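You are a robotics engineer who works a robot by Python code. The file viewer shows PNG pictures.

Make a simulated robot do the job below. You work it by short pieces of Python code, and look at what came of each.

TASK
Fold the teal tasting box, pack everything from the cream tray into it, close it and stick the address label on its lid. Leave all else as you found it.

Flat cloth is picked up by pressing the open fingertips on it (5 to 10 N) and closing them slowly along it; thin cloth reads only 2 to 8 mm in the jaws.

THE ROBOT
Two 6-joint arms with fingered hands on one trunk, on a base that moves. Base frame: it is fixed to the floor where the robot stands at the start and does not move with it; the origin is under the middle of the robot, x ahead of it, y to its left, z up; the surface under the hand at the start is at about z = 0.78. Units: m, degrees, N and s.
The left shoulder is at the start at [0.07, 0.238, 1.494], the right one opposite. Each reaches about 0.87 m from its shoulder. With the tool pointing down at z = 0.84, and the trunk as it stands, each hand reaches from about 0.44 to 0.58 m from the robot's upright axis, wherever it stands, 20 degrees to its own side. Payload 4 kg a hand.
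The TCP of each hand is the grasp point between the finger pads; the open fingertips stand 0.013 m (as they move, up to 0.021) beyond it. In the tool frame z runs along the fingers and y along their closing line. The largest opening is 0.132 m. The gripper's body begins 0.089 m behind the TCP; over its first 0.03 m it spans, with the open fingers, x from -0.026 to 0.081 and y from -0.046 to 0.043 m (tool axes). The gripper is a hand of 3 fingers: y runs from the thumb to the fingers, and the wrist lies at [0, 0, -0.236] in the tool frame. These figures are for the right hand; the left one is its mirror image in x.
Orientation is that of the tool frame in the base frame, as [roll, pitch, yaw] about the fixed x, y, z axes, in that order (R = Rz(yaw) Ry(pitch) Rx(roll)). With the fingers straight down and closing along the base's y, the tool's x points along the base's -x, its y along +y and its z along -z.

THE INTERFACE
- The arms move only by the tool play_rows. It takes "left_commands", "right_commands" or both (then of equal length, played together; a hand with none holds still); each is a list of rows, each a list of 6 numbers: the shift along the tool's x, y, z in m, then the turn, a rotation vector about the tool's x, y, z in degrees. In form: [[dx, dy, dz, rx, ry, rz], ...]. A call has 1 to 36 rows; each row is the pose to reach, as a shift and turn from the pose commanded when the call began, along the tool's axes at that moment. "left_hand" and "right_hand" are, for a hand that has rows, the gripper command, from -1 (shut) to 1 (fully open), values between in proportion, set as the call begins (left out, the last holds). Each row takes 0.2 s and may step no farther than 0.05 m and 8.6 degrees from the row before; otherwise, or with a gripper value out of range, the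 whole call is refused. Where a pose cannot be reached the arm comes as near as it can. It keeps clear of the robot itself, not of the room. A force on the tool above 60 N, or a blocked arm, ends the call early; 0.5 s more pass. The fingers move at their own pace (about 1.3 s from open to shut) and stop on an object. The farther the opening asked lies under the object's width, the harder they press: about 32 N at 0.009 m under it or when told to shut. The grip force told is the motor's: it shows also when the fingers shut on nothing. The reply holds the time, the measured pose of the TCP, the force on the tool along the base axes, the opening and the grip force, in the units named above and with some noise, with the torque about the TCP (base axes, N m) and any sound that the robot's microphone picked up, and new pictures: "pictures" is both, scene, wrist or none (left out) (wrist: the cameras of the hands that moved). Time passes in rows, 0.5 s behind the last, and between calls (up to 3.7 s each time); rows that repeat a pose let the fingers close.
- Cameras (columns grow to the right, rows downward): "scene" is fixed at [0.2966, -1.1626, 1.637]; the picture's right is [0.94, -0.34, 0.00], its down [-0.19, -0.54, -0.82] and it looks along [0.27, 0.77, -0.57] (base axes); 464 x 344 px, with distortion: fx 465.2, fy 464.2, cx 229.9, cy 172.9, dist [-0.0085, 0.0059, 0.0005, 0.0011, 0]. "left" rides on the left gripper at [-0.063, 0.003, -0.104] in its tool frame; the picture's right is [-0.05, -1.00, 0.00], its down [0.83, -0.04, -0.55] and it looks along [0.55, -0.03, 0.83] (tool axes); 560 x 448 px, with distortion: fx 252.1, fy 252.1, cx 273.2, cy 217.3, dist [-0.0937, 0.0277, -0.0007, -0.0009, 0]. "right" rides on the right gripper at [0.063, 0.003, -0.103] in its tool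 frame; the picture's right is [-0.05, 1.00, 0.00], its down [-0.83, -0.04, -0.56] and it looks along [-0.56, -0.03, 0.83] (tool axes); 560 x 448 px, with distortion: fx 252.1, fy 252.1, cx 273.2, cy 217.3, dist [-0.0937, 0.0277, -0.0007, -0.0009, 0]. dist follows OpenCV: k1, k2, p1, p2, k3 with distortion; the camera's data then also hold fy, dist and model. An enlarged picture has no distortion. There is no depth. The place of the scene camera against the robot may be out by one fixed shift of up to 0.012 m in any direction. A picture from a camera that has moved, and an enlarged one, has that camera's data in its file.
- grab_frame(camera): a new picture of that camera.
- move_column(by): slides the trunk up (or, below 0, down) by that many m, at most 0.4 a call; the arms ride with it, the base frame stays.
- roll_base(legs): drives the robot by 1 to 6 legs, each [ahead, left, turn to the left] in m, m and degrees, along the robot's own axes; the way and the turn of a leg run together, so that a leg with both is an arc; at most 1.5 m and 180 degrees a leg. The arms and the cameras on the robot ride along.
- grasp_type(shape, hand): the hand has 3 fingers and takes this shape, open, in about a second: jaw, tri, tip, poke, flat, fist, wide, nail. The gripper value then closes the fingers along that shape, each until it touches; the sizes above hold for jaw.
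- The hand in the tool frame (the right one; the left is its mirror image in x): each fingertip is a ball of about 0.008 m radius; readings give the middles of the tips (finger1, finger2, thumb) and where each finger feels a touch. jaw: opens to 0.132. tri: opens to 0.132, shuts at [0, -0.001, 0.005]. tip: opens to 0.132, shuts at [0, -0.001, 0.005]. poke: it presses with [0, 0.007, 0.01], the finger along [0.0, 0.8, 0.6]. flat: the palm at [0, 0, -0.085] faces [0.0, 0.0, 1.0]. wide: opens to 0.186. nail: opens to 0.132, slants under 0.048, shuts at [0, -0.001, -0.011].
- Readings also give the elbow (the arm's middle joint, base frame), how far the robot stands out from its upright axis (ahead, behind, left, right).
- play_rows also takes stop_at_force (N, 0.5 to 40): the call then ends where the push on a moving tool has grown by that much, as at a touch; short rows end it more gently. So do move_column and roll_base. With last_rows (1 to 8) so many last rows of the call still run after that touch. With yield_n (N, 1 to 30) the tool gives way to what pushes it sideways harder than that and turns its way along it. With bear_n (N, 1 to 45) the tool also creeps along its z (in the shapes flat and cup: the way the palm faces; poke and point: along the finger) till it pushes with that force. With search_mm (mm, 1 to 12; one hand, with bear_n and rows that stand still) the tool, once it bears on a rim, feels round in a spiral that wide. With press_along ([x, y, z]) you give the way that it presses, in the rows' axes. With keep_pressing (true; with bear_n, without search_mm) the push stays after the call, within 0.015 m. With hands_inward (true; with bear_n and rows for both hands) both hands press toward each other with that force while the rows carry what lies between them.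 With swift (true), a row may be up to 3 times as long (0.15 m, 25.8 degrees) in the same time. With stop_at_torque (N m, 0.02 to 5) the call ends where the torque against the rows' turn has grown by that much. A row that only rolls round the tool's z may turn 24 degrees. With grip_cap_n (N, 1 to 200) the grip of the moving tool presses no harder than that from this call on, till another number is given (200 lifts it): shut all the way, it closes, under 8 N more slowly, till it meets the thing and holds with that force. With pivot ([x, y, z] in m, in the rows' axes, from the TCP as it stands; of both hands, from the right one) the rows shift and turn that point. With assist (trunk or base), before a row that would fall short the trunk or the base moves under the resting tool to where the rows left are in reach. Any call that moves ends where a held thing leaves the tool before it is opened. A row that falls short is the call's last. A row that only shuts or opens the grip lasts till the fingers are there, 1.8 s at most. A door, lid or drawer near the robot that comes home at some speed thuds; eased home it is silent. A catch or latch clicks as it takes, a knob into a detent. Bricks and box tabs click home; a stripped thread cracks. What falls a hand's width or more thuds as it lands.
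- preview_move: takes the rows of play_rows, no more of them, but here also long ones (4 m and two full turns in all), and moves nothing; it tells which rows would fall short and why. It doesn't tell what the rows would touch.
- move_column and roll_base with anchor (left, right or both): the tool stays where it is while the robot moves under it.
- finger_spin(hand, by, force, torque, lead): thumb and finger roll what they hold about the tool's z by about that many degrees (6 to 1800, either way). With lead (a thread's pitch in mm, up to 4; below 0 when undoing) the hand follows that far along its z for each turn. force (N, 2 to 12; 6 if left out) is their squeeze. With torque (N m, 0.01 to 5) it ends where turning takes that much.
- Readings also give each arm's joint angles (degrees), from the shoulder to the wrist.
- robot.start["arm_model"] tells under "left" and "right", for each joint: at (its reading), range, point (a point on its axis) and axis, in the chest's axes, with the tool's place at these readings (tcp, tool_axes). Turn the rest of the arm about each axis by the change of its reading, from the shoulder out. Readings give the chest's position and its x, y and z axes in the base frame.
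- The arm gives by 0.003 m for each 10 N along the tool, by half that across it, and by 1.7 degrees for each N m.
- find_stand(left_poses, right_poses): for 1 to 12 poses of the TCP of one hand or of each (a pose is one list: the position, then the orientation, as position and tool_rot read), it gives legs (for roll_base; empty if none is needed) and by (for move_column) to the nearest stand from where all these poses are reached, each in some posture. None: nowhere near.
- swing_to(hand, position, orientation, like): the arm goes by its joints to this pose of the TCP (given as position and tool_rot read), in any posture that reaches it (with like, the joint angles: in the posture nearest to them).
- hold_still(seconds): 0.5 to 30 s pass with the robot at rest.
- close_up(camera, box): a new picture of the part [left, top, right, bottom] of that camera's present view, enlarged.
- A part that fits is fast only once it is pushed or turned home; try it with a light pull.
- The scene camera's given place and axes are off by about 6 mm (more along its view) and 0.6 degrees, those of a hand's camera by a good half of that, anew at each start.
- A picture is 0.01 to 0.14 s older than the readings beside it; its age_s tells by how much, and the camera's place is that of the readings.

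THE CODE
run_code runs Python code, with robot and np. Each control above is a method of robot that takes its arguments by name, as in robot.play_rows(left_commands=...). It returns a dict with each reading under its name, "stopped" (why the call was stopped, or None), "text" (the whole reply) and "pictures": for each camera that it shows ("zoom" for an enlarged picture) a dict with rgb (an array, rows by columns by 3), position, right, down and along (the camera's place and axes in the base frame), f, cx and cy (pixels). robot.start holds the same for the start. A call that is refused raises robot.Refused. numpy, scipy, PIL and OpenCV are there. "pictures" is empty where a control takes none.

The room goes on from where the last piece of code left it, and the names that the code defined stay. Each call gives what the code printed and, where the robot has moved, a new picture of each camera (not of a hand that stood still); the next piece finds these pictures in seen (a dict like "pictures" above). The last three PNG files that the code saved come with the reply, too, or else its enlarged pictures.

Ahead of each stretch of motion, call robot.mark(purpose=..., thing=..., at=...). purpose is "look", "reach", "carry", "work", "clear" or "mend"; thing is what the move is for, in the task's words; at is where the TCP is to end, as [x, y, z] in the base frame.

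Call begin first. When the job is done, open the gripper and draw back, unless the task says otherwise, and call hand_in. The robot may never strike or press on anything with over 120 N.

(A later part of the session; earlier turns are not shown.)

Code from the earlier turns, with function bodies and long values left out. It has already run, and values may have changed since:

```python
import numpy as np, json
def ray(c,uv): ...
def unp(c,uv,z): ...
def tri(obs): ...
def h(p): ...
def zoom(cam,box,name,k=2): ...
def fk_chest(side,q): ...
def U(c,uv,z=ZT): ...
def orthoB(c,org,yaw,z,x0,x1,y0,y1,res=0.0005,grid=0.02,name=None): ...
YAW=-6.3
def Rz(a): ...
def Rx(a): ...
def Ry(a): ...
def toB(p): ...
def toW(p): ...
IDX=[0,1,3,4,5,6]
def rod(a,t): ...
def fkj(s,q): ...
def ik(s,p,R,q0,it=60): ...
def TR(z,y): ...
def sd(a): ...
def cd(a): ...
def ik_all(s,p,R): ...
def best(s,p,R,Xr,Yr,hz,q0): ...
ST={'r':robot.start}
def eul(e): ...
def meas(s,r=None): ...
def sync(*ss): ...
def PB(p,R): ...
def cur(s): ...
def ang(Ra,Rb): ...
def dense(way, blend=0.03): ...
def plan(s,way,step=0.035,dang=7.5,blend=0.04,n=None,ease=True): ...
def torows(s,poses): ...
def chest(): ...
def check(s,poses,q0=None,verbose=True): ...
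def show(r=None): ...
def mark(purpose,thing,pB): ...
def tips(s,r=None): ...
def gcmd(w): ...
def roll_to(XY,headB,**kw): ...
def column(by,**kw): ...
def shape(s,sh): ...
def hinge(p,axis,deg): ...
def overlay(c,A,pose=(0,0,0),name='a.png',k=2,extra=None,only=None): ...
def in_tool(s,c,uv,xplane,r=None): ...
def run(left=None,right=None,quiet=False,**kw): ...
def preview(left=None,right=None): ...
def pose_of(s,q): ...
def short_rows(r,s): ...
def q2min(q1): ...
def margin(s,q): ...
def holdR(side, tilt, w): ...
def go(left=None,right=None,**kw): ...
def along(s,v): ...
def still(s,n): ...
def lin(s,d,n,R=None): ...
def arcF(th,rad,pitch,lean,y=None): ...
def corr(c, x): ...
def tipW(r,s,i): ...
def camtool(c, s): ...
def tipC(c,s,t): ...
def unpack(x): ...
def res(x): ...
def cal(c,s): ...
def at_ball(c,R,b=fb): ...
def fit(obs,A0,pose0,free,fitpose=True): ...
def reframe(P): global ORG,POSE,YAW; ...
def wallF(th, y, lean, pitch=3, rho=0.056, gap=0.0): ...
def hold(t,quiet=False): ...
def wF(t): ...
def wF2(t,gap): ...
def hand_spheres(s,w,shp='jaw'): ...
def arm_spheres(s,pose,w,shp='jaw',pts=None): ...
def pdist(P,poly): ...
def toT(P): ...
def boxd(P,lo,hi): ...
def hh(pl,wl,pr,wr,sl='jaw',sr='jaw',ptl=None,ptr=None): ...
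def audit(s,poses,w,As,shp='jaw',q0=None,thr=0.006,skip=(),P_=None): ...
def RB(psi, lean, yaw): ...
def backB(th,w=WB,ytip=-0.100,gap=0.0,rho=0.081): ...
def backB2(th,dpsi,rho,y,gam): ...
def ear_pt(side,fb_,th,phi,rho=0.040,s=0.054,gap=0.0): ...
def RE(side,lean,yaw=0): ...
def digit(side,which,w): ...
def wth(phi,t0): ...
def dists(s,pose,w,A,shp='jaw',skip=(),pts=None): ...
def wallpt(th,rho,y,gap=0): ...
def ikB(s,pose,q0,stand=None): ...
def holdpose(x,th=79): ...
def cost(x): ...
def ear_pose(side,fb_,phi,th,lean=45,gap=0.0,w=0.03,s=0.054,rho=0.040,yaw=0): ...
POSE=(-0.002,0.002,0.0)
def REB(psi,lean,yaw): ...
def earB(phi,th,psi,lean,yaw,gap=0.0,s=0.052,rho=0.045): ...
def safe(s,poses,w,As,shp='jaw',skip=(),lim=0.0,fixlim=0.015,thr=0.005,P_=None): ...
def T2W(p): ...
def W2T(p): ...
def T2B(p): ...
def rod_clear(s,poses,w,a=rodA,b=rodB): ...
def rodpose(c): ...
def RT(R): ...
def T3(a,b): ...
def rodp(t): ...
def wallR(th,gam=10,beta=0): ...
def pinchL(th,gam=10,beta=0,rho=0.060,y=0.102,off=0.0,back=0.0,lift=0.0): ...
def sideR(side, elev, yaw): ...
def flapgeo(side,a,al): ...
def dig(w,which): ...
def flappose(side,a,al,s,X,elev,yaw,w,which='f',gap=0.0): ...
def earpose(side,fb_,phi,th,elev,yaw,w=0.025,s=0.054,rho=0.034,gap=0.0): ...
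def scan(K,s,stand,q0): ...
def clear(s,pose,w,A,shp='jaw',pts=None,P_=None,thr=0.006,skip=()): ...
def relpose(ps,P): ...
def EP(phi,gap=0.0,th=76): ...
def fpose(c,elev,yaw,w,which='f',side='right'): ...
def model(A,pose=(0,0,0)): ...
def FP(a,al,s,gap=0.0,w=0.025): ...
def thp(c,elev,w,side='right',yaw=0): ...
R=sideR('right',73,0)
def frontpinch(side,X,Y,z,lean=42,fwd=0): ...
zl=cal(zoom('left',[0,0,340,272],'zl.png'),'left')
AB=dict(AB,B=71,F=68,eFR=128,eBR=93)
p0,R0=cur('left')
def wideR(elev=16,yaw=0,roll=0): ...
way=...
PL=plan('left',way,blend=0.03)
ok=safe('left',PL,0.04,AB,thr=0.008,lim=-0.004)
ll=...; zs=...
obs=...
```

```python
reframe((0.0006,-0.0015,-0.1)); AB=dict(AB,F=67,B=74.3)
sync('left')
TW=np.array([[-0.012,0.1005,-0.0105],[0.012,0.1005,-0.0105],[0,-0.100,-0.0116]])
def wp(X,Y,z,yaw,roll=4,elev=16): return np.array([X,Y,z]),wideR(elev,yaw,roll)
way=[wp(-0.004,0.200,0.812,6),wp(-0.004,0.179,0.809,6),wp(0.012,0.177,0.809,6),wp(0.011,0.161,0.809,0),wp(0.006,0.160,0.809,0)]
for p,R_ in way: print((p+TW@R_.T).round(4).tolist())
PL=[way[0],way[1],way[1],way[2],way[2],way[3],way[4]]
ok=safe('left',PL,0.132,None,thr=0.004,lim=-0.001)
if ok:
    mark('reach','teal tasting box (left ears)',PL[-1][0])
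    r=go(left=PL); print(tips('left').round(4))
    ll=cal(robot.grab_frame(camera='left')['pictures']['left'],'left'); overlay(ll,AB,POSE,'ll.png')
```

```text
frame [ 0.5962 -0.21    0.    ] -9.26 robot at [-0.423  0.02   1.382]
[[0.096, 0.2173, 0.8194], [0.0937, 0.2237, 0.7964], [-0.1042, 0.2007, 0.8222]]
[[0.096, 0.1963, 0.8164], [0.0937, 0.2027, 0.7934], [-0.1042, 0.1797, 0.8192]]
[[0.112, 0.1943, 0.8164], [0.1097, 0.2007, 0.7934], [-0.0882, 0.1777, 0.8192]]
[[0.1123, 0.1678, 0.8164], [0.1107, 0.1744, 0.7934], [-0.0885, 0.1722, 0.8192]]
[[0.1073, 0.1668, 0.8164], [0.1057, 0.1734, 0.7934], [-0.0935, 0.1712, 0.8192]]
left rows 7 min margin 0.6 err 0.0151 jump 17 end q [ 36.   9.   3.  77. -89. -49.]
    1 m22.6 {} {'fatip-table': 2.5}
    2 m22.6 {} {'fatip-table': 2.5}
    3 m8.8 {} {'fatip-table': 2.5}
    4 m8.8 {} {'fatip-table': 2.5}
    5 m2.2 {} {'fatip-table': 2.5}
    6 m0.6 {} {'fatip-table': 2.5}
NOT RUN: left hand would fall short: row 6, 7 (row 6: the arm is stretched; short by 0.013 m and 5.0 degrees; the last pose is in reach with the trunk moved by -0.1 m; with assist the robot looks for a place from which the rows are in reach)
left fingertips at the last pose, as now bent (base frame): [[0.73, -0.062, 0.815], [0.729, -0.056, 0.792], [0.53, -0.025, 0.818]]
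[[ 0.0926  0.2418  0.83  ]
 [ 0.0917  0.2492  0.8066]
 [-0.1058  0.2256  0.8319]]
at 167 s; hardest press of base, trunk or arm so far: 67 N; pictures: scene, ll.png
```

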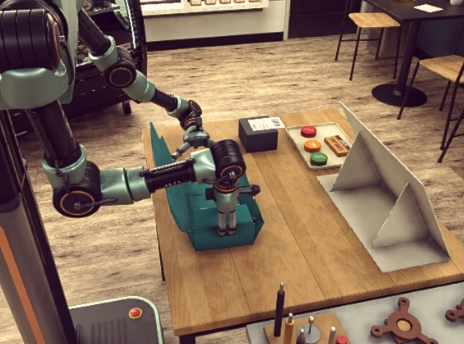

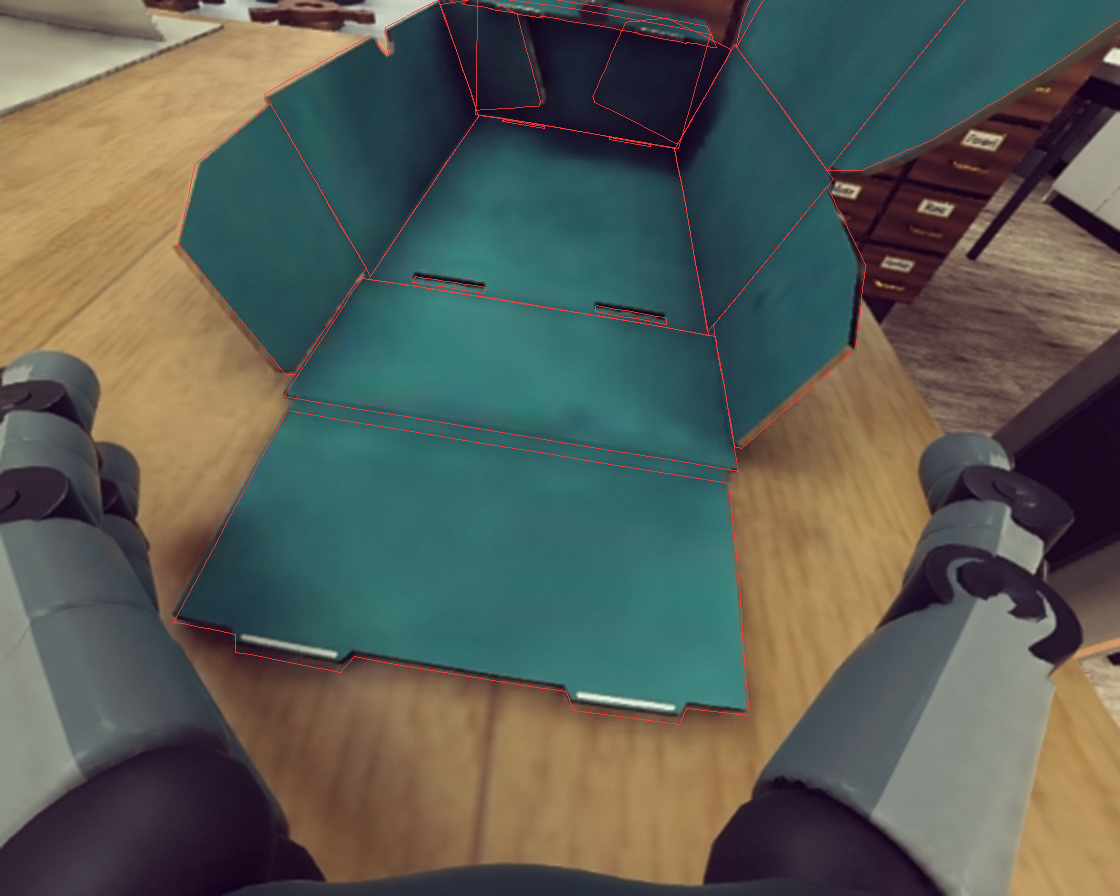

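```python
cp,cR=chest(); cB=toB(cp); hd=np.degrees(np.arctan2(cR[1,0],cR[0,0]))-YAW; print(cB,hd)
Rr=sideR('right',73,0)
KRR=[cur('right'),(np.array([0,-0.097,0.835]),Rr),(np.array([0,-0.117,0.82]),Rr),(np.array([0,-0.117,0.815]),Rr)]
KLL=way+[wp(0.005,0.098,0.809,0)]
for dz in (-0.035,-0.05,-0.065):
    st=(cB[0],cB[1],hd,cB[2]+dz)
    ml,ol=scan(KLL,'left',st,ST['r']['left_joint angles']); mr,o=scan(KRR,'right',st,ST['r']['right_joint angles'])
    print(dz,round(ml,1),round(mr,1),[q[IDX].round().tolist() for q,_ in ol[-3:]],[q[IDX].round().tolist() for q,_ in o[:2]])
    print([{k:v for k,v in clear('right',ps,0.03,dict(AB,B=90),pts=pt,thr=0.03).items() if k.split('-')[0] in('forearm','wrist')} for ps,(q,pt) in zip(KRR,o)])
```

```text
[-0.42278739  0.02027627  1.382     ] 3.0978584543572545
-0.035 14.0 3.7 [[21.0, 10.0, 36.0, 80.0, -93.0, -30.0], [20.0, 10.0, 39.0, 81.0, -93.0, -29.0], [16.0, 4.0, 45.0, 77.0, -89.0, -25.0]] [[0.0, -6.0, 105.0, 12.0, -104.0, 96.0], [-0.0, -6.0, 101.0, 12.0, -100.0, 95.0]]
[{'forearm-T': 27.6}, {'forearm-T': 25.5}, {'forearm-dR': 27.4}, {'forearm-dR': 23.7}]
-0.05 13.9 3.4 [[18.0, 11.0, 44.0, 81.0, -94.0, -25.0], [17.0, 11.0, 46.0, 82.0, -94.0, -25.0], [14.0, 5.0, 52.0, 77.0, -90.0, -21.0]] [[1.0, -6.0, 107.0, 11.0, -106.0, 96.0], [0.0, -6.0, 104.0, 11.0, -103.0, 96.0]]
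[{'forearm-T': 26.7}, {'forearm-T': 25.2, 'forearm-dR': 27.3}, {'forearm-dR': 23.7}, {'forearm-dR': 20.4}]
-0.065 14.1 3.1 [[16.0, 11.0, 50.0, 82.0, -94.0, -21.0], [15.0, 11.0, 52.0, 83.0, -94.0, -21.0], [12.0, 5.0, 57.0, 78.0, -91.0, -17.0]] [[1.0, -6.0, 109.0, 11.0, -109.0, 97.0], [1.0, -6.0, 106.0, 11.0, -105.0, 96.0]]
[{'forearm-T': 25.9}, {'forearm-T': 24.9, 'forearm-dR': 23.1}, {'forearm-dR': 19.6}, {'forearm-dR': 16.4}]
at 167 s; hardest press of base, trunk or arm so far: 67 N; pictures: none, as the robot has not moved
```

```python
mark('reach','teal tasting box (left ears)',way[-1][0])
r=column(-0.04,anchor='both'); show(r)
PL=[way[0],way[1],way[1],way[2],way[2],way[3],way[4]]
ok=safe('left',PL,0.132,None,thr=0.002,lim=-0.001)
if ok and not r['stopped'] and 'right_touch' in r['text']:
    r=go(left=PL); print(tips('left').round(4))
    ll=cal(robot.grab_frame(camera='left')['pictures']['left'],'left'); overlay(ll,AB,POSE,'ll.png')
```

```text
t 168.1 stopped: None
  left B [-0.0059  0.2256  0.8216] z [ 0.082 -0.959 -0.272] y [ 0.992  0.104 -0.068] F [-0.   0.1  0.3] T [ 0.    0.   -0.02] w 0.1853 g 0.1 dev [0. 0. 0.]
  right B [ 0.0004 -0.0962  0.8588] z [ 0.007  0.291 -0.957] y [ 0.001 -0.957 -0.291] F [-1.9  0.9  9.5] T [ 0.04  0.02 -0.03] w 0.0585 g 8.8 dev [0. 0. 0.]
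   | right_touch: [[0.0124, 0.0278, 0.007], [-0.0112, 0.0274, 0.0061], [-0.001, -0.0437, 0.0126]]
   | hardest press of base, trunk or arm so far: 67 N
   | stops so far: 1
left rows 7 min margin 20.8 err 0.0000 jump 7 end q [ 19.  11.  41.  81. -93. -28.]
t 169.8 stopped: None
  left B [0.0061 0.1603 0.8086] z [-0.018 -0.962 -0.273] y [ 0.998 -0.    -0.067] F [0.7 1.6 0.1] T [-0.02 -0.05 -0.01] w 0.1848 g 0.1 dev [ 0.0001  0.0003 -0.0004]
  right B [ 0.0006 -0.0963  0.8588] z [ 0.007  0.291 -0.957] y [ 0.001 -0.957 -0.291] F [-0.9 -0.3  8. ] T [-0.    0.01  0.01] w 0.0585 g 8.7 dev [ 0.0002 -0.0002  0.    ]
   | left_touch: [[-0.0146, 0.0795, -0.0325], -, [-0.0044, -0.0872, -0.0303]]
   | right_touch: [[0.0116, 0.0277, 0.0072], [-0.0122, 0.0281, 0.0063], [0.0005, -0.0425, 0.0121]]
   | left joints allow a turn about the tool's z of: [140.0, -200.0]
   | hardest press of base, trunk or arm so far: 67 N
   | stops so far: 1
[[ 0.109   0.1692  0.8169]
 [ 0.1065  0.1744  0.7945]
 [-0.0935  0.1752  0.8195]]
at 170 s; hardest press of base, trunk or arm so far: 67 N; pictures: scene, left, ll.png
```

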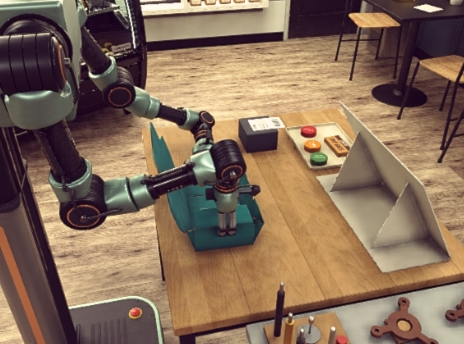

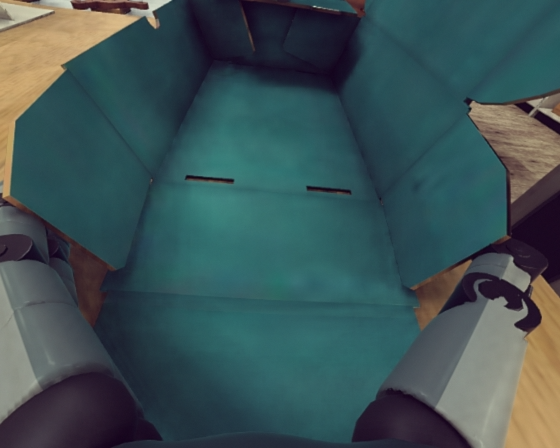

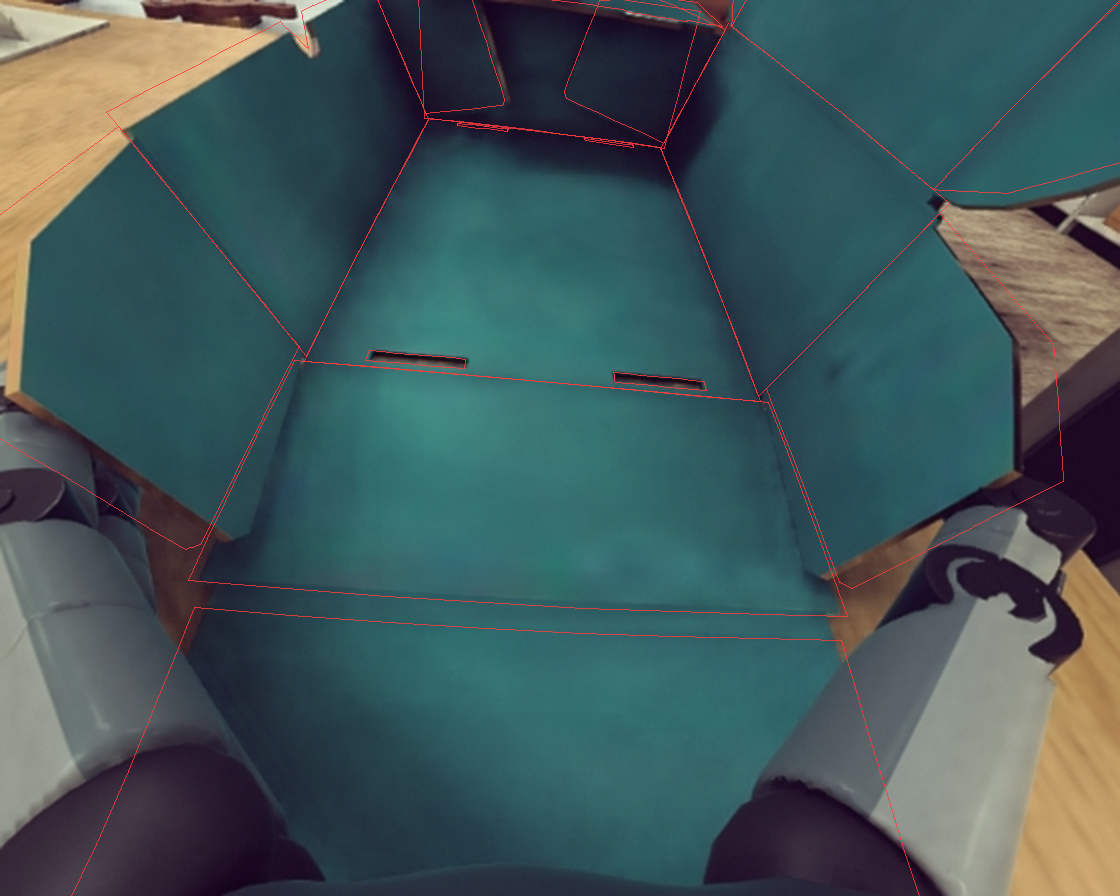

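```python
gw=lambda w: float(np.clip(w/0.186*2-1,-1,1))
PL=[wp(0.004,0.161,0.815,0),wp(0.002,0.161,0.821,0,3),wp(0.001,0.160,0.824,0,2),wp(0.001,0.158,0.825,0,2),wp(0.001,0.157,0.825,0,2),wp(0.001,0.157,0.825,0,2)]
mark('work','teal tasting box (left ears)',PL[-1][0])
r=go(left=PL,left_hand=gw(0.085)); print(r['left_fingertips'],tips('left').round(4))
ll=cal(robot.grab_frame(camera='left')['pictures']['left'],'left'); overlay(ll,dict(AB,eFL=55,eBL=55),POSE,'ll.png')
```

```text
t 171.4 stopped: None
  left B [0.0017 0.1573 0.8268] z [-0.014 -0.961 -0.275] y [ 0.999 -0.004 -0.036] F [ 0.3  3.4 -0.3] T [-0.05 -0.04 -0.1 ] w 0.1722 g 5.6 dev [0.0007 0.0003 0.0018]
  right B [ 0.0006 -0.0964  0.8598] z [ 0.004  0.289 -0.957] y [ 0.006 -0.957 -0.289] F [-3.1 -0.6  9.9] T [-0.03 -0.    0.15] w 0.0585 g 8.8 dev [ 0.0002 -0.0003  0.001 ]
   | left_touch: [[-0.0127, 0.0739, -0.0318], [0.0074, 0.0663, -0.0256], [-0.003, -0.0808, -0.0303]]
   | right_touch: [[0.012, 0.0284, 0.006], [-0.0117, 0.0286, 0.0058], [-0.0003, -0.0433, 0.012]]
   | left joints allow a turn about the tool's z of: [140.0, -190.0]
   | hardest press of base, trunk or arm so far: 67 N
   | stops so far: 1
[[-0.0119, 0.0957, -0.0083], [0.0118, 0.0813, 0.0006], [0.0004, -0.0963, -0.011]] [[ 0.0978  0.1616  0.8371]
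 [ 0.0825  0.1597  0.8124]
 [-0.0944  0.1685  0.8329]]
at 171 s; hardest press of base, trunk or arm so far: 67 N; pictures: scene, left, ll.png
```

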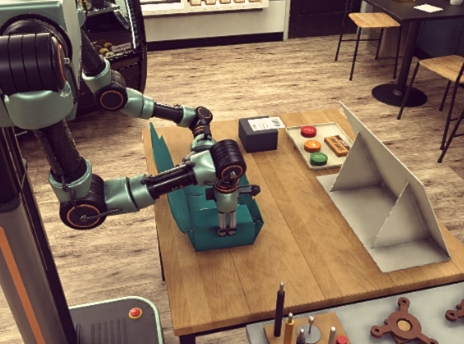

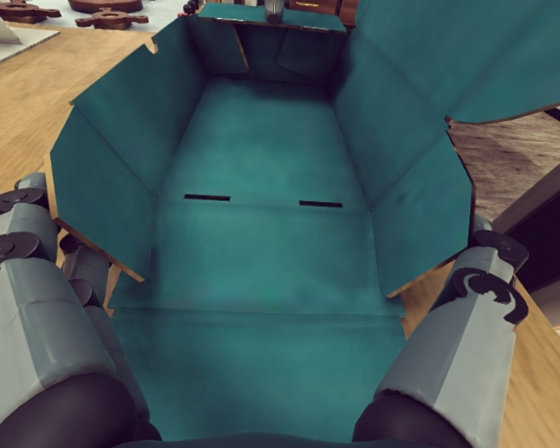

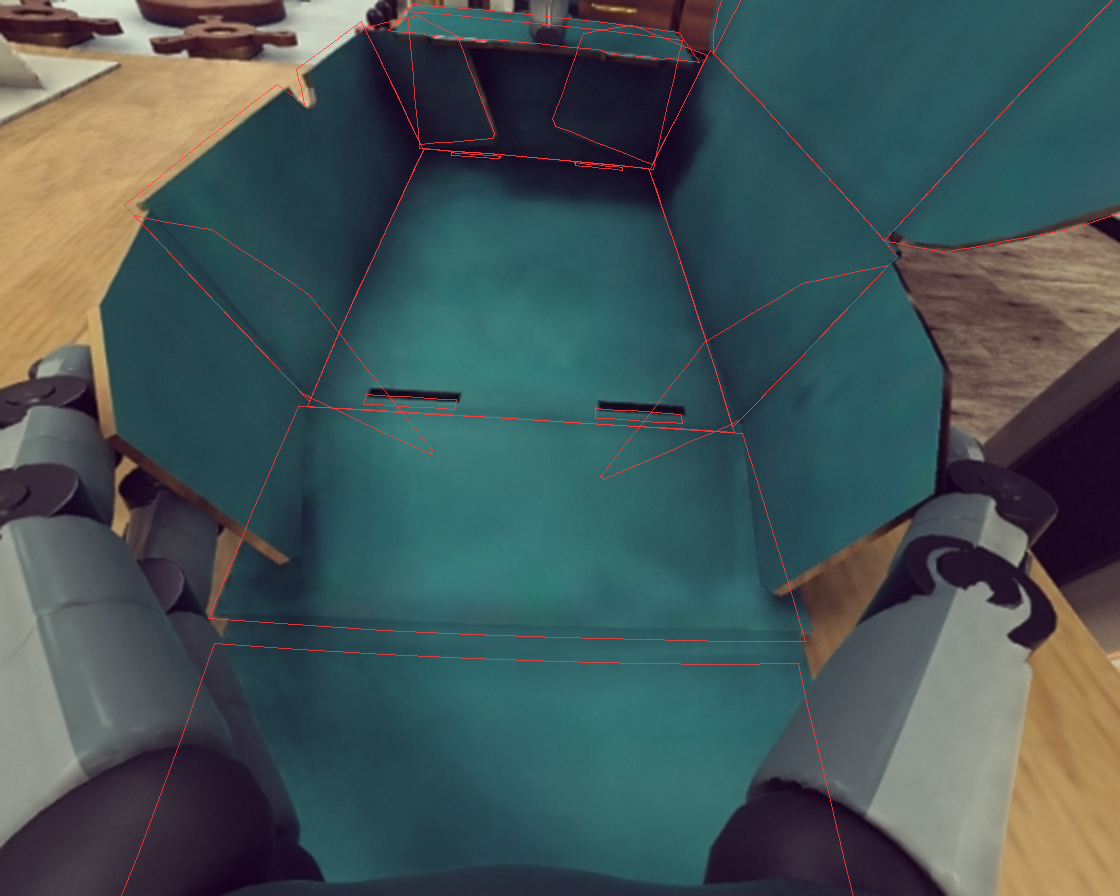

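```python
r=hold(1.0); print(r['left_fingertips'],tips('left').round(4))
ll=cal(robot.grab_frame(camera='left')['pictures']['left'],'left'); overlay(ll,dict(AB,eFL=55,eBL=55),POSE,'ll.png')
```

```text
t 172.4 stopped: None
  left B [0.0019 0.1571 0.8267] z [-0.012 -0.962 -0.273] y [ 0.999 -0.003 -0.035] F [0.7 2.6 0. ] T [-0.07 -0.03 -0.11] w 0.1696 g 5.3 dev [0.0009 0.0001 0.0017]
  right B [ 0.0006 -0.0965  0.8598] z [ 0.003  0.289 -0.957] y [ 0.007 -0.957 -0.289] F [-2.1 -0.1  9.8] T [-0.04 -0.01  0.15] w 0.0585 g 9.1 dev [ 0.0003 -0.0004  0.001 ]
   | left_mean force: [0.88, 2.78, -0.58]
   | left_touch: [-, [0.0084, 0.0722, 0.0043], [-0.003, -0.0803, -0.0307]]
   | right_mean force: [-2.11, -0.07, 9.51]
   | right_touch: [[0.0116, 0.0278, 0.0071], [-0.0121, 0.0281, 0.0055], [-0.0007, -0.0432, 0.0116]]
   | hardest press of base, trunk or arm so far: 67 N
   | stops so far: 1
[[-0.0124, 0.0931, -0.0073], [0.0128, 0.0792, 0.0018], [-0.0005, -0.0947, -0.0103]] [[ 0.0955  0.1605  0.8374]
 [ 0.0806  0.1586  0.8111]
 [-0.0926  0.1671  0.8333]]
at 172 s; hardest press of base, trunk or arm so far: 67 N; pictures: scene, ll.png
```

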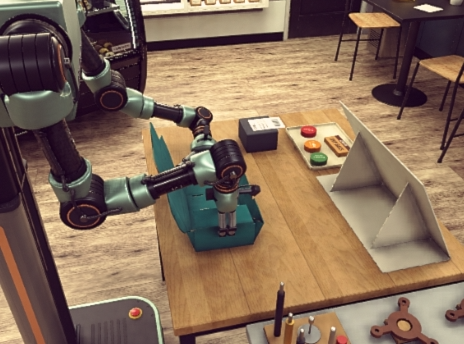

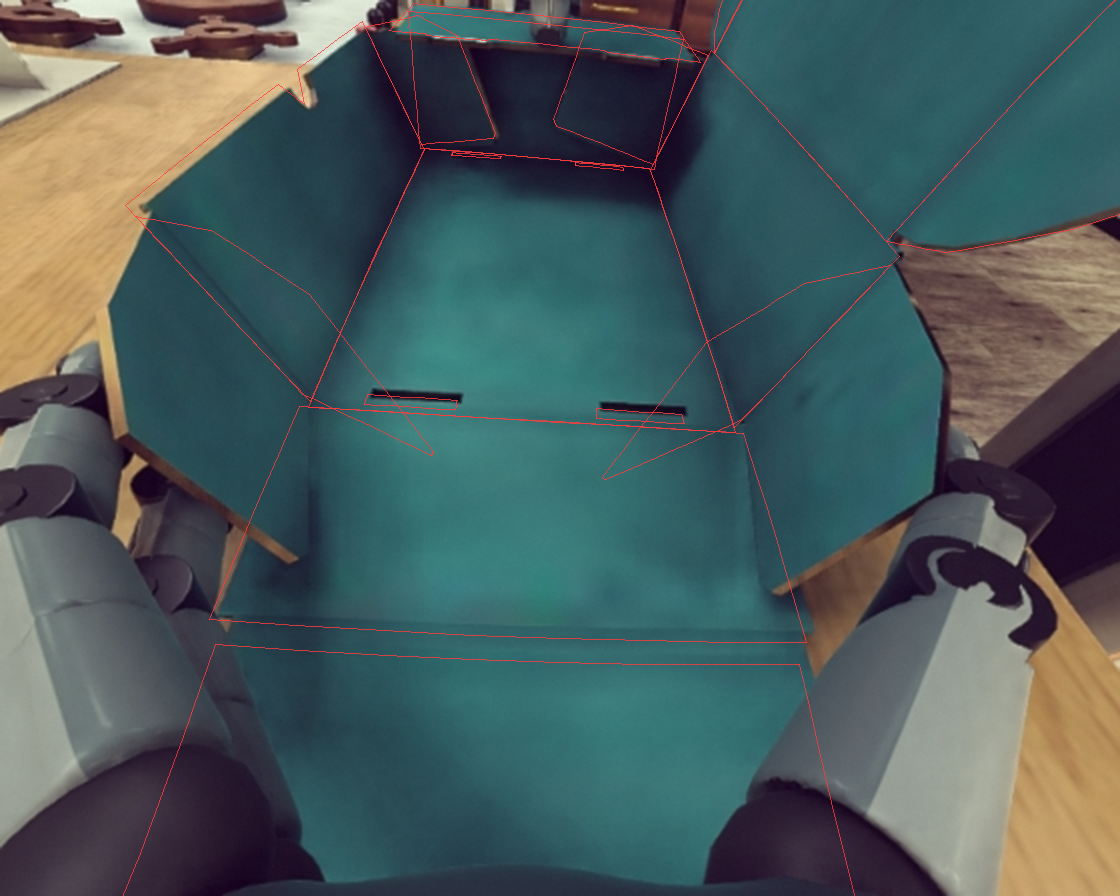

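```python
pr,Rr=cur('right')
PR=[(pr+[0,0,-0.004],Rr)]
PL=[wp(0.003,0.156,0.822,0,3),wp(0.003,0.149,0.816,0),wp(0.003,0.139,0.812,0),wp(0.003,0.127,0.810,0),wp(0.003,0.116,0.809,0),wp(0.003,0.110,0.809,0)]
mark('reach','teal tasting box (front and back wall)',PL[-1][0])
if safe('left',PL,0.132,None,thr=0.002,lim=-0.001):
    r=go(left=PL,right=PR,left_hand=1); print(r['left_fingertips'],tips('left').round(4))
    ll=cal(robot.grab_frame(camera='left')['pictures']['left'],'left'); overlay(ll,dict(AB,eFL=35,eBL=35),POSE,'ll.png')
    zs=cal(zoom('scene',[130,100,310,300],'zs.png'),'scene'); overlay(zs,dict(AB,eFL=35,eBL=35),POSE,'zs.png')
```

```text
left rows 6 min margin 15.1 err 0.0000 jump 3 end q [ 15.   6.  47.  78. -90. -24.]
t 174.0 stopped: None
  left B [0.0035 0.1081 0.81  ] z [-0.015 -0.962 -0.273] y [ 0.998  0.003 -0.063] F [0.8 2.1 0.3] T [-0.03 -0.05  0.  ] w 0.1858 g 0.0 dev [ 0.0005 -0.0019  0.001 ]
  right B [ 0.0017 -0.0978  0.8577] z [ 0.006  0.287 -0.958] y [ 0.003 -0.958 -0.287] F [-0.1 -1.  11.7] T [-0.12  0.03  0.06] w 0.0591 g 11.0 dev [ 0.0014 -0.0016  0.0029]
   | left_touch: [[-0.0159, 0.0436, -0.0675], -, [-0.0042, -0.0482, -0.0624]]
   | right_touch: [[0.0109, 0.0273, 0.0063], [-0.0118, 0.0275, 0.0062], [0.0017, -0.0428, 0.0117]]
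   | left joints allow a turn about the tool's z of: [150.0, -190.0]
   | right joints allow a turn about the tool's z of: [70.0, -260.0]
   | hardest press of base, trunk or arm so far: 67 N
   | stops so far: 1
[[-0.0114, 0.1038, -0.0142], [0.0118, 0.102, -0.0126], [0.0001, -0.1019, -0.0157]] [[ 0.108   0.1189  0.8183]
 [ 0.1048  0.1237  0.7957]
 [-0.0979  0.1229  0.8206]]
at 174 s; hardest press of base, trunk or arm so far: 67 N; pictures: scene, left, ll.png, zs.png
```

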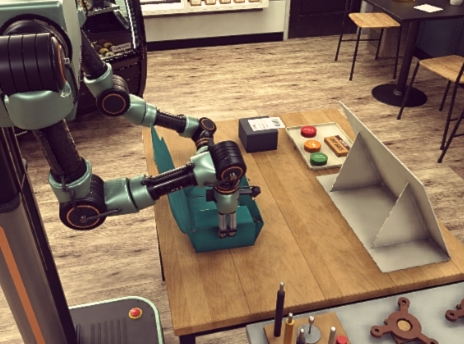

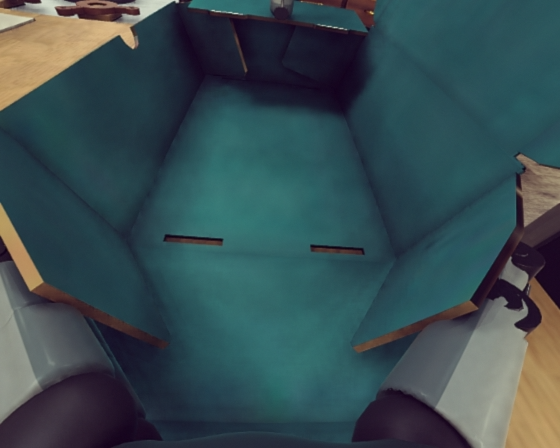

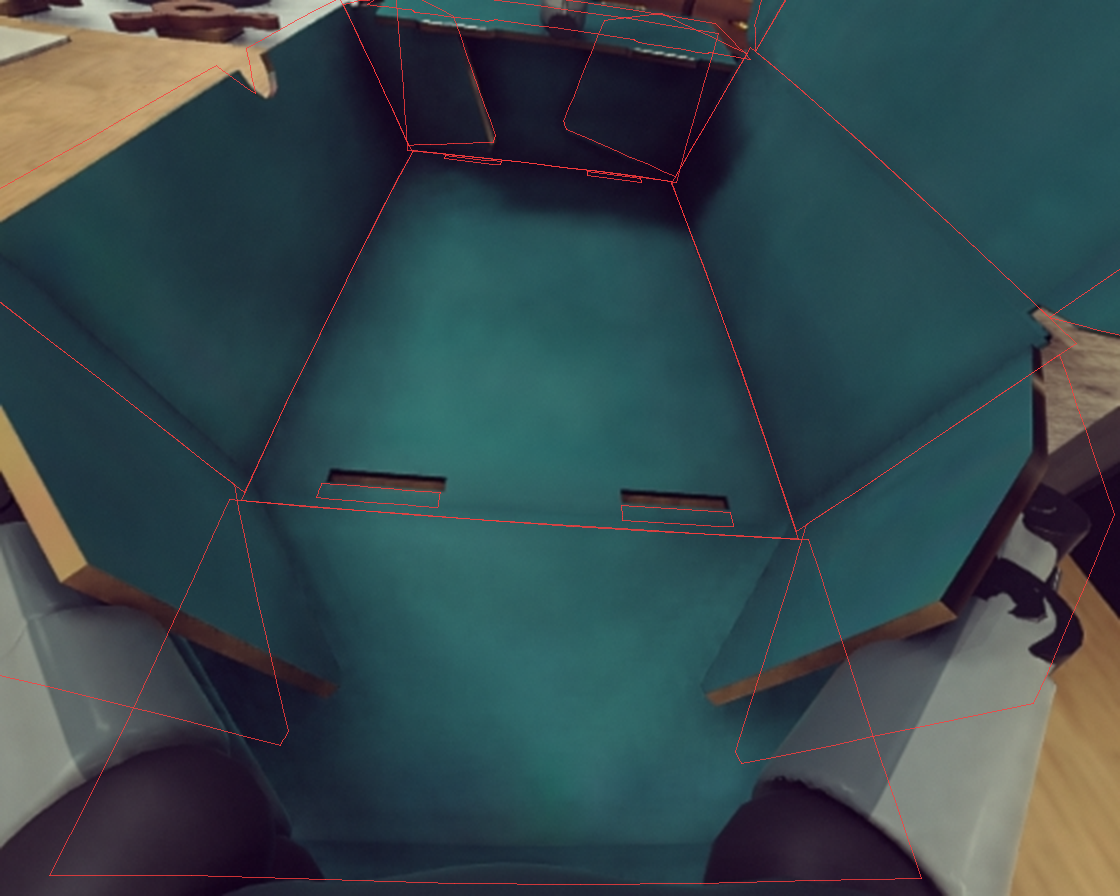

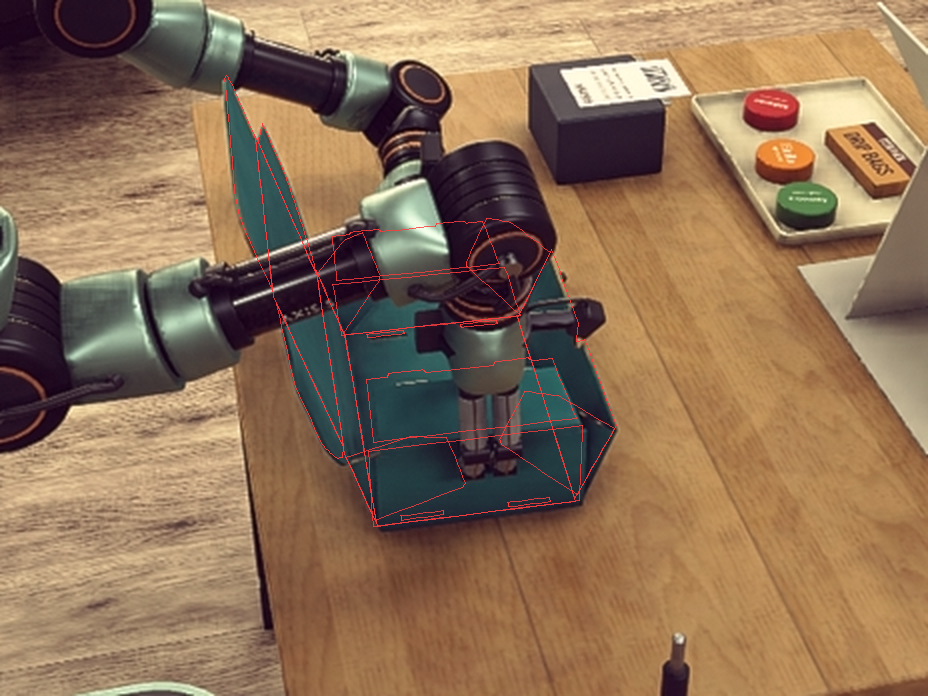

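```python
PL=[wp(0.0025,0.104,0.810,0),wp(0.002,0.097,0.811,0),wp(0.002,0.093,0.811,0)]
mark('reach','teal tasting box (front and back wall)',PL[-1][0])
if safe('left',PL,0.132,None,thr=0.002,lim=-0.001):
    r=go(left=PL); print(r['left_fingertips'],tips('left').round(4))
    ll=cal(robot.grab_frame(camera='left')['pictures']['left'],'left'); overlay(ll,dict(AB,eFL=55,eBL=55),(0,-0.004,0),'ll.png')
```

```text
left rows 3 min margin 13.4 err 0.0000 jump 1 end q [ 14.   4.  50.  77. -89. -23.]
t 174.9 stopped: None
  left B [0.0034 0.0944 0.812 ] z [-0.013 -0.961 -0.277] y [ 0.998  0.005 -0.064] F [-0.7  5.5  0.5] T [-0.06 -0.02 -0.06] w 0.1858 g 0.0 dev [0.0014 0.0014 0.001 ]
  right B [ 0.002  -0.0977  0.8575] z [ 0.007  0.286 -0.958] y [ 0.001 -0.958 -0.286] F [ 0.1 -0.9 11.2] T [-0.15  0.06 -0.06] w 0.0592 g 10.5 dev [ 0.0017 -0.0016  0.0027]
   | left_touch: [[-0.0147, 0.037, -0.0719], -, [-0.0025, -0.0929, -0.0181]]
   | right_touch: [[0.0117, 0.0281, 0.0062], [-0.0125, 0.0273, 0.0057], [0.0001, -0.043, 0.012]]
   | left joints allow a turn about the tool's z of: [150.0, -190.0]
   | hardest press of base, trunk or arm so far: 67 N
   | stops so far: 1
[[-0.012, 0.1042, -0.0141], [0.0118, 0.102, -0.0126], [-0.0002, -0.1027, -0.0161]] [[ 0.1084  0.1051  0.8207]
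 [ 0.1046  0.1103  0.7976]
 [-0.0988  0.1093  0.8233]]
at 175 s; hardest press of base, trunk or arm so far: 67 N; pictures: scene, left, ll.png
```

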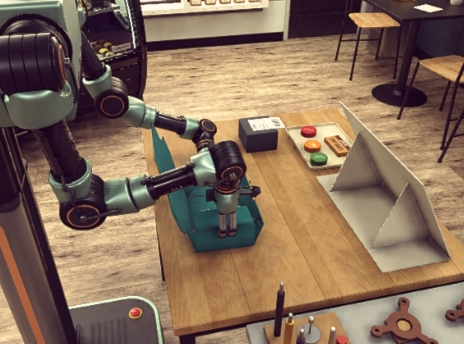

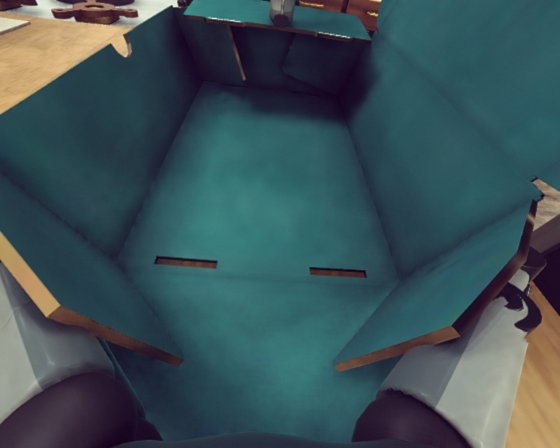

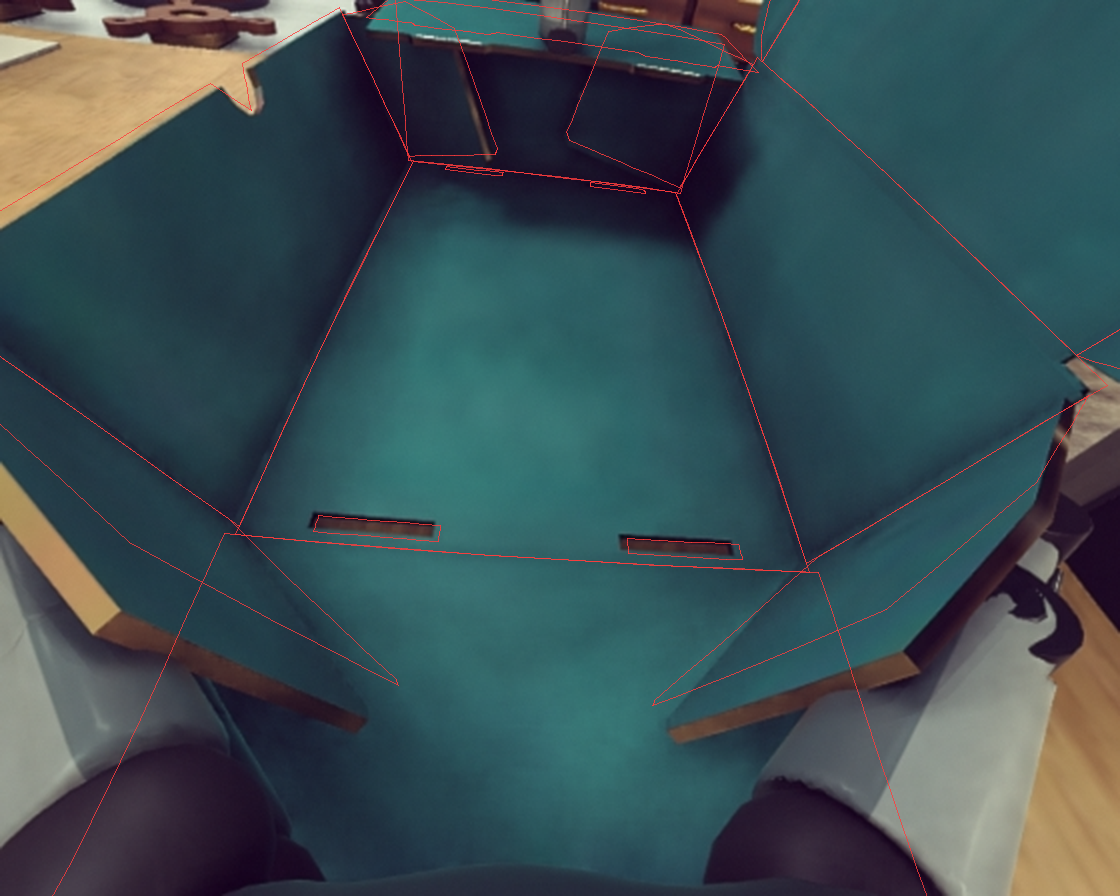

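```python
reframe((0.001,-0.005,0.1)); 
pr,Rr=cur('right'); pl,Rl=cur('left')
mark('work','teal tasting box (front and back wall)',pl+[0,0.005,0])
r=go(right=[(pr+[0.0,-0.001,0.006],Rr),(pr+[0.0,-0.001,0.012],Rr)],quiet=True)
PL=[(pl+[0,d_,0],Rl) for d_ in (0.0005,0.0015,0.0025,0.0035,0.004,0.004,0.004)]
r=go(left=PL,left_hand=-1,grip_cap_n=16); print(r['left_fingertips'],tips('left').round(4))
A_=dict(AB,eFL=50,eBL=50,F=80,B=84,eFR=100)
ll=cal(robot.grab_frame(camera='left')['pictures']['left'],'left'); overlay(ll,A_,POSE,'ll.png')
```

```text
frame [ 0.5964 -0.2151  0.    ] -9.16 robot at [-0.423  0.026  1.343]
t 178.7 stopped: None
  left B [0.0034 0.0999 0.8107] z [-0.02  -0.961 -0.277] y [ 0.998 -0.002 -0.065] F [ 0.   0.5 -0.6] T [-0.11 -0.01 -0.06] w 0.1747 g 9.1 dev [ 0.0023 -0.0021 -0.0003]
  right B [-0.001  -0.0935  0.8634] z [ 0.004  0.291 -0.957] y [ 0.    -0.957 -0.291] F [-1.3 -1.4  0.4] T [ 0.1  -0.01  0.14] w 0.0591 g 10.4 dev [-0.0002 -0.0014 -0.0034]
   | left_mean force: [-0.12, 0.92, -0.19]
   | left_touch: [[-0.0154, 0.0374, -0.0706], [0.01, 0.0804, -0.0087], [-0.0034, -0.0917, -0.0122]]
   | right_mean force: [-0.03, -0.67, 0.11]
   | right_touch: [[0.0113, 0.0312, 0.0074], [-0.0121, 0.0313, 0.008], [0.0007, -0.0436, 0.0132]]
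   | left joints allow a turn about the tool's z of: [150.0, -190.0]
   | hardest press of base, trunk or arm so far: 67 N
   | stops so far: 1
[[-0.0117, 0.0968, -0.0093], [0.0127, 0.0885, -0.0037], [0.0005, -0.0985, -0.0138]] [[ 0.1009  0.1054  0.8182]
 [ 0.091   0.1068  0.7938]
 [-0.0946  0.1135  0.8204]]
at 180 s; hardest press of base, trunk or arm so far: 67 N; pictures: scene, right, left, ll.png
```

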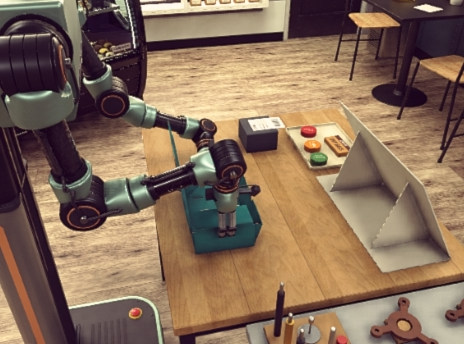

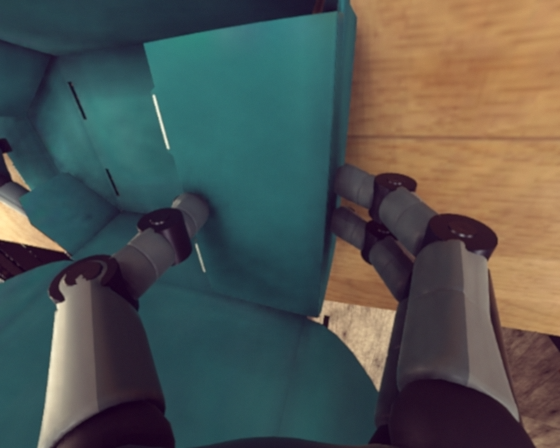

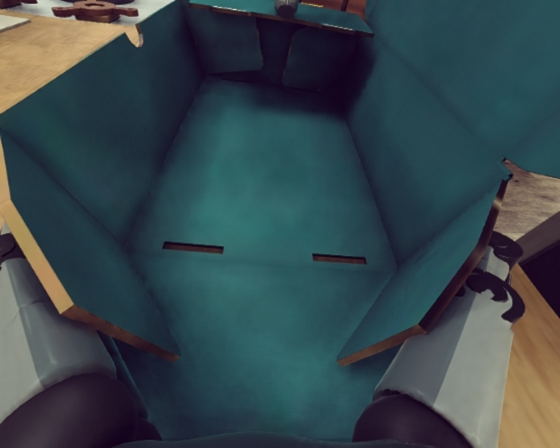

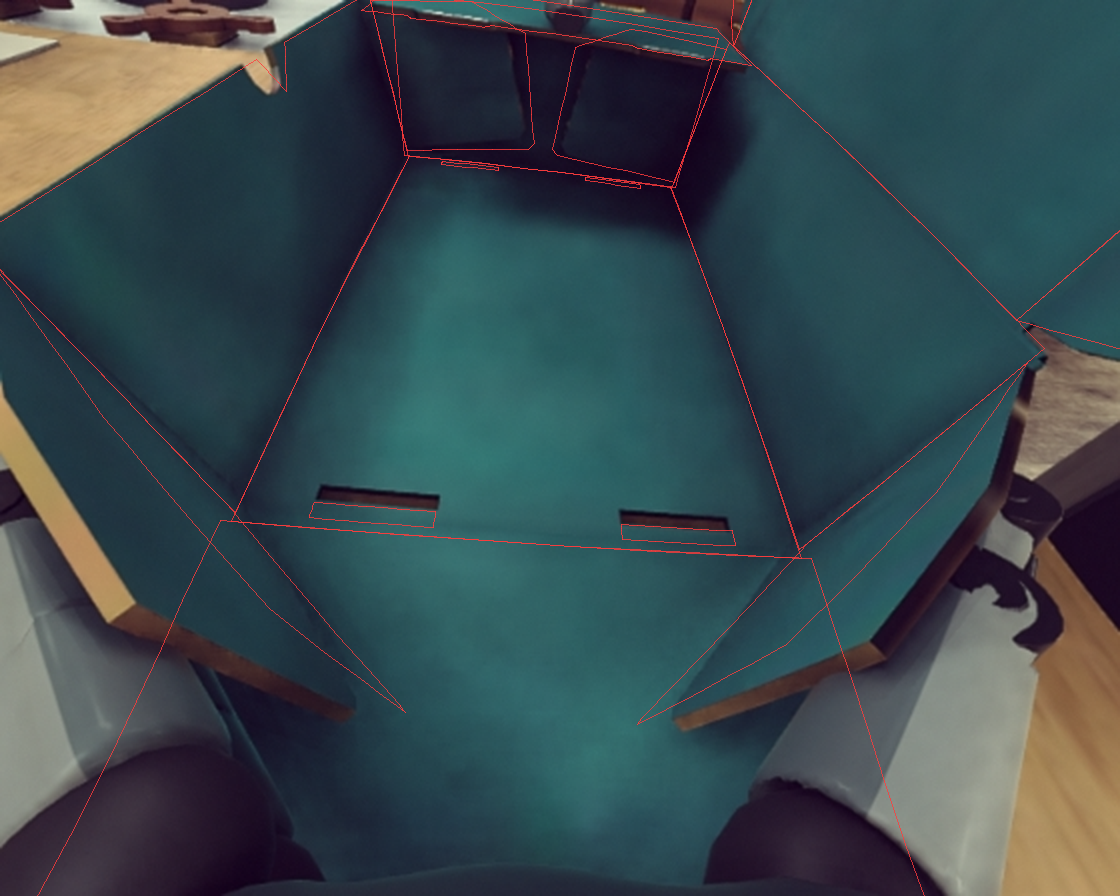

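```python
reframe((0.0,-0.0028,0.0)); print(tips('right').round(4), ST['r']['right_fingertips'])
pr,Rr=cur('right')
PR=[(pr+[0.0,dy,dz],Rr) for dy,dz in [(-0.002,-0.002),(-0.004,-0.004),(-0.006,-0.007),(-0.008,-0.010),(-0.009,-0.012),(-0.009,-0.012)]]
mark('work','teal tasting box (right inner wall)',PR[-1][0])
r=go(right=PR,right_hand=-1,grip_cap_n=14); print(r['right_fingertips'],tips('right').round(4),tips('left').round(4))
A_=dict(AB,eFL=45,eBL=45,F=84,B=85,eFR=92,eBR=92,oR=90,iR=105)
ll=cal(zoom('left',[130,0,430,240],'ll.png'),'left'); overlay(ll,A_,POSE,'ll.png')
```

```text
frame [ 0.596  -0.2179  0.    ] -9.16 robot at [-0.422  0.028  1.343]
[[ 0.0113 -0.1242  0.8486]
 [-0.0126 -0.1236  0.8486]
 [-0.0013 -0.0512  0.8711]] [[0.0123, 0.0363, 0.0045], [-0.0116, 0.0358, 0.0046], [-0.0003, -0.0401, 0.0041]]
t 181.6 stopped: None
  left B [0.0042 0.1062 0.8112] z [-0.015 -0.962 -0.274] y [ 0.997  0.007 -0.081] F [ 3.3  3.5 -0.4] T [0.03 0.46 0.23] w 0.1639 g 16.4 dev [0.003  0.0014 0.0002]
  right B [-0.001  -0.0965  0.8572] z [ 0.004  0.302 -0.953] y [ 0.01  -0.953 -0.302] F [-4.5 -0.1 16.9] T [ 0.42 -0.04  0.29] w 0.0591 g 13.4 dev [-0.0002  0.0019  0.0024]
   | left_touch: [[-0.0131, 0.0802, -0.0121], [0.0102, 0.0751, -0.004], [-0.0005, -0.0858, -0.0058]]
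   | right_touch: [[0.0111, 0.0275, 0.0066], [-0.0115, 0.0279, 0.0065], [0.0017, -0.0444, 0.0116]]
   | right joints allow a turn about the tool's z of: [70.0, -260.0]
   | hardest press of base, trunk or arm so far: 67 N
   | stops so far: 1
[[0.0119, 0.0332, 0.0041], [-0.012, 0.0329, 0.0036], [0.0002, -0.0421, 0.0041]] [[ 0.0112 -0.1268  0.8433]
 [-0.0127 -0.1269  0.8437]
 [-0.0012 -0.0551  0.866 ]] [[ 0.0926  0.1071  0.8169]
 [ 0.0851  0.1093  0.7924]
 [-0.0867  0.1138  0.8204]]
at 182 s; hardest press of base, trunk or arm so far: 67 N; pictures: scene, right, left, ll.png
```

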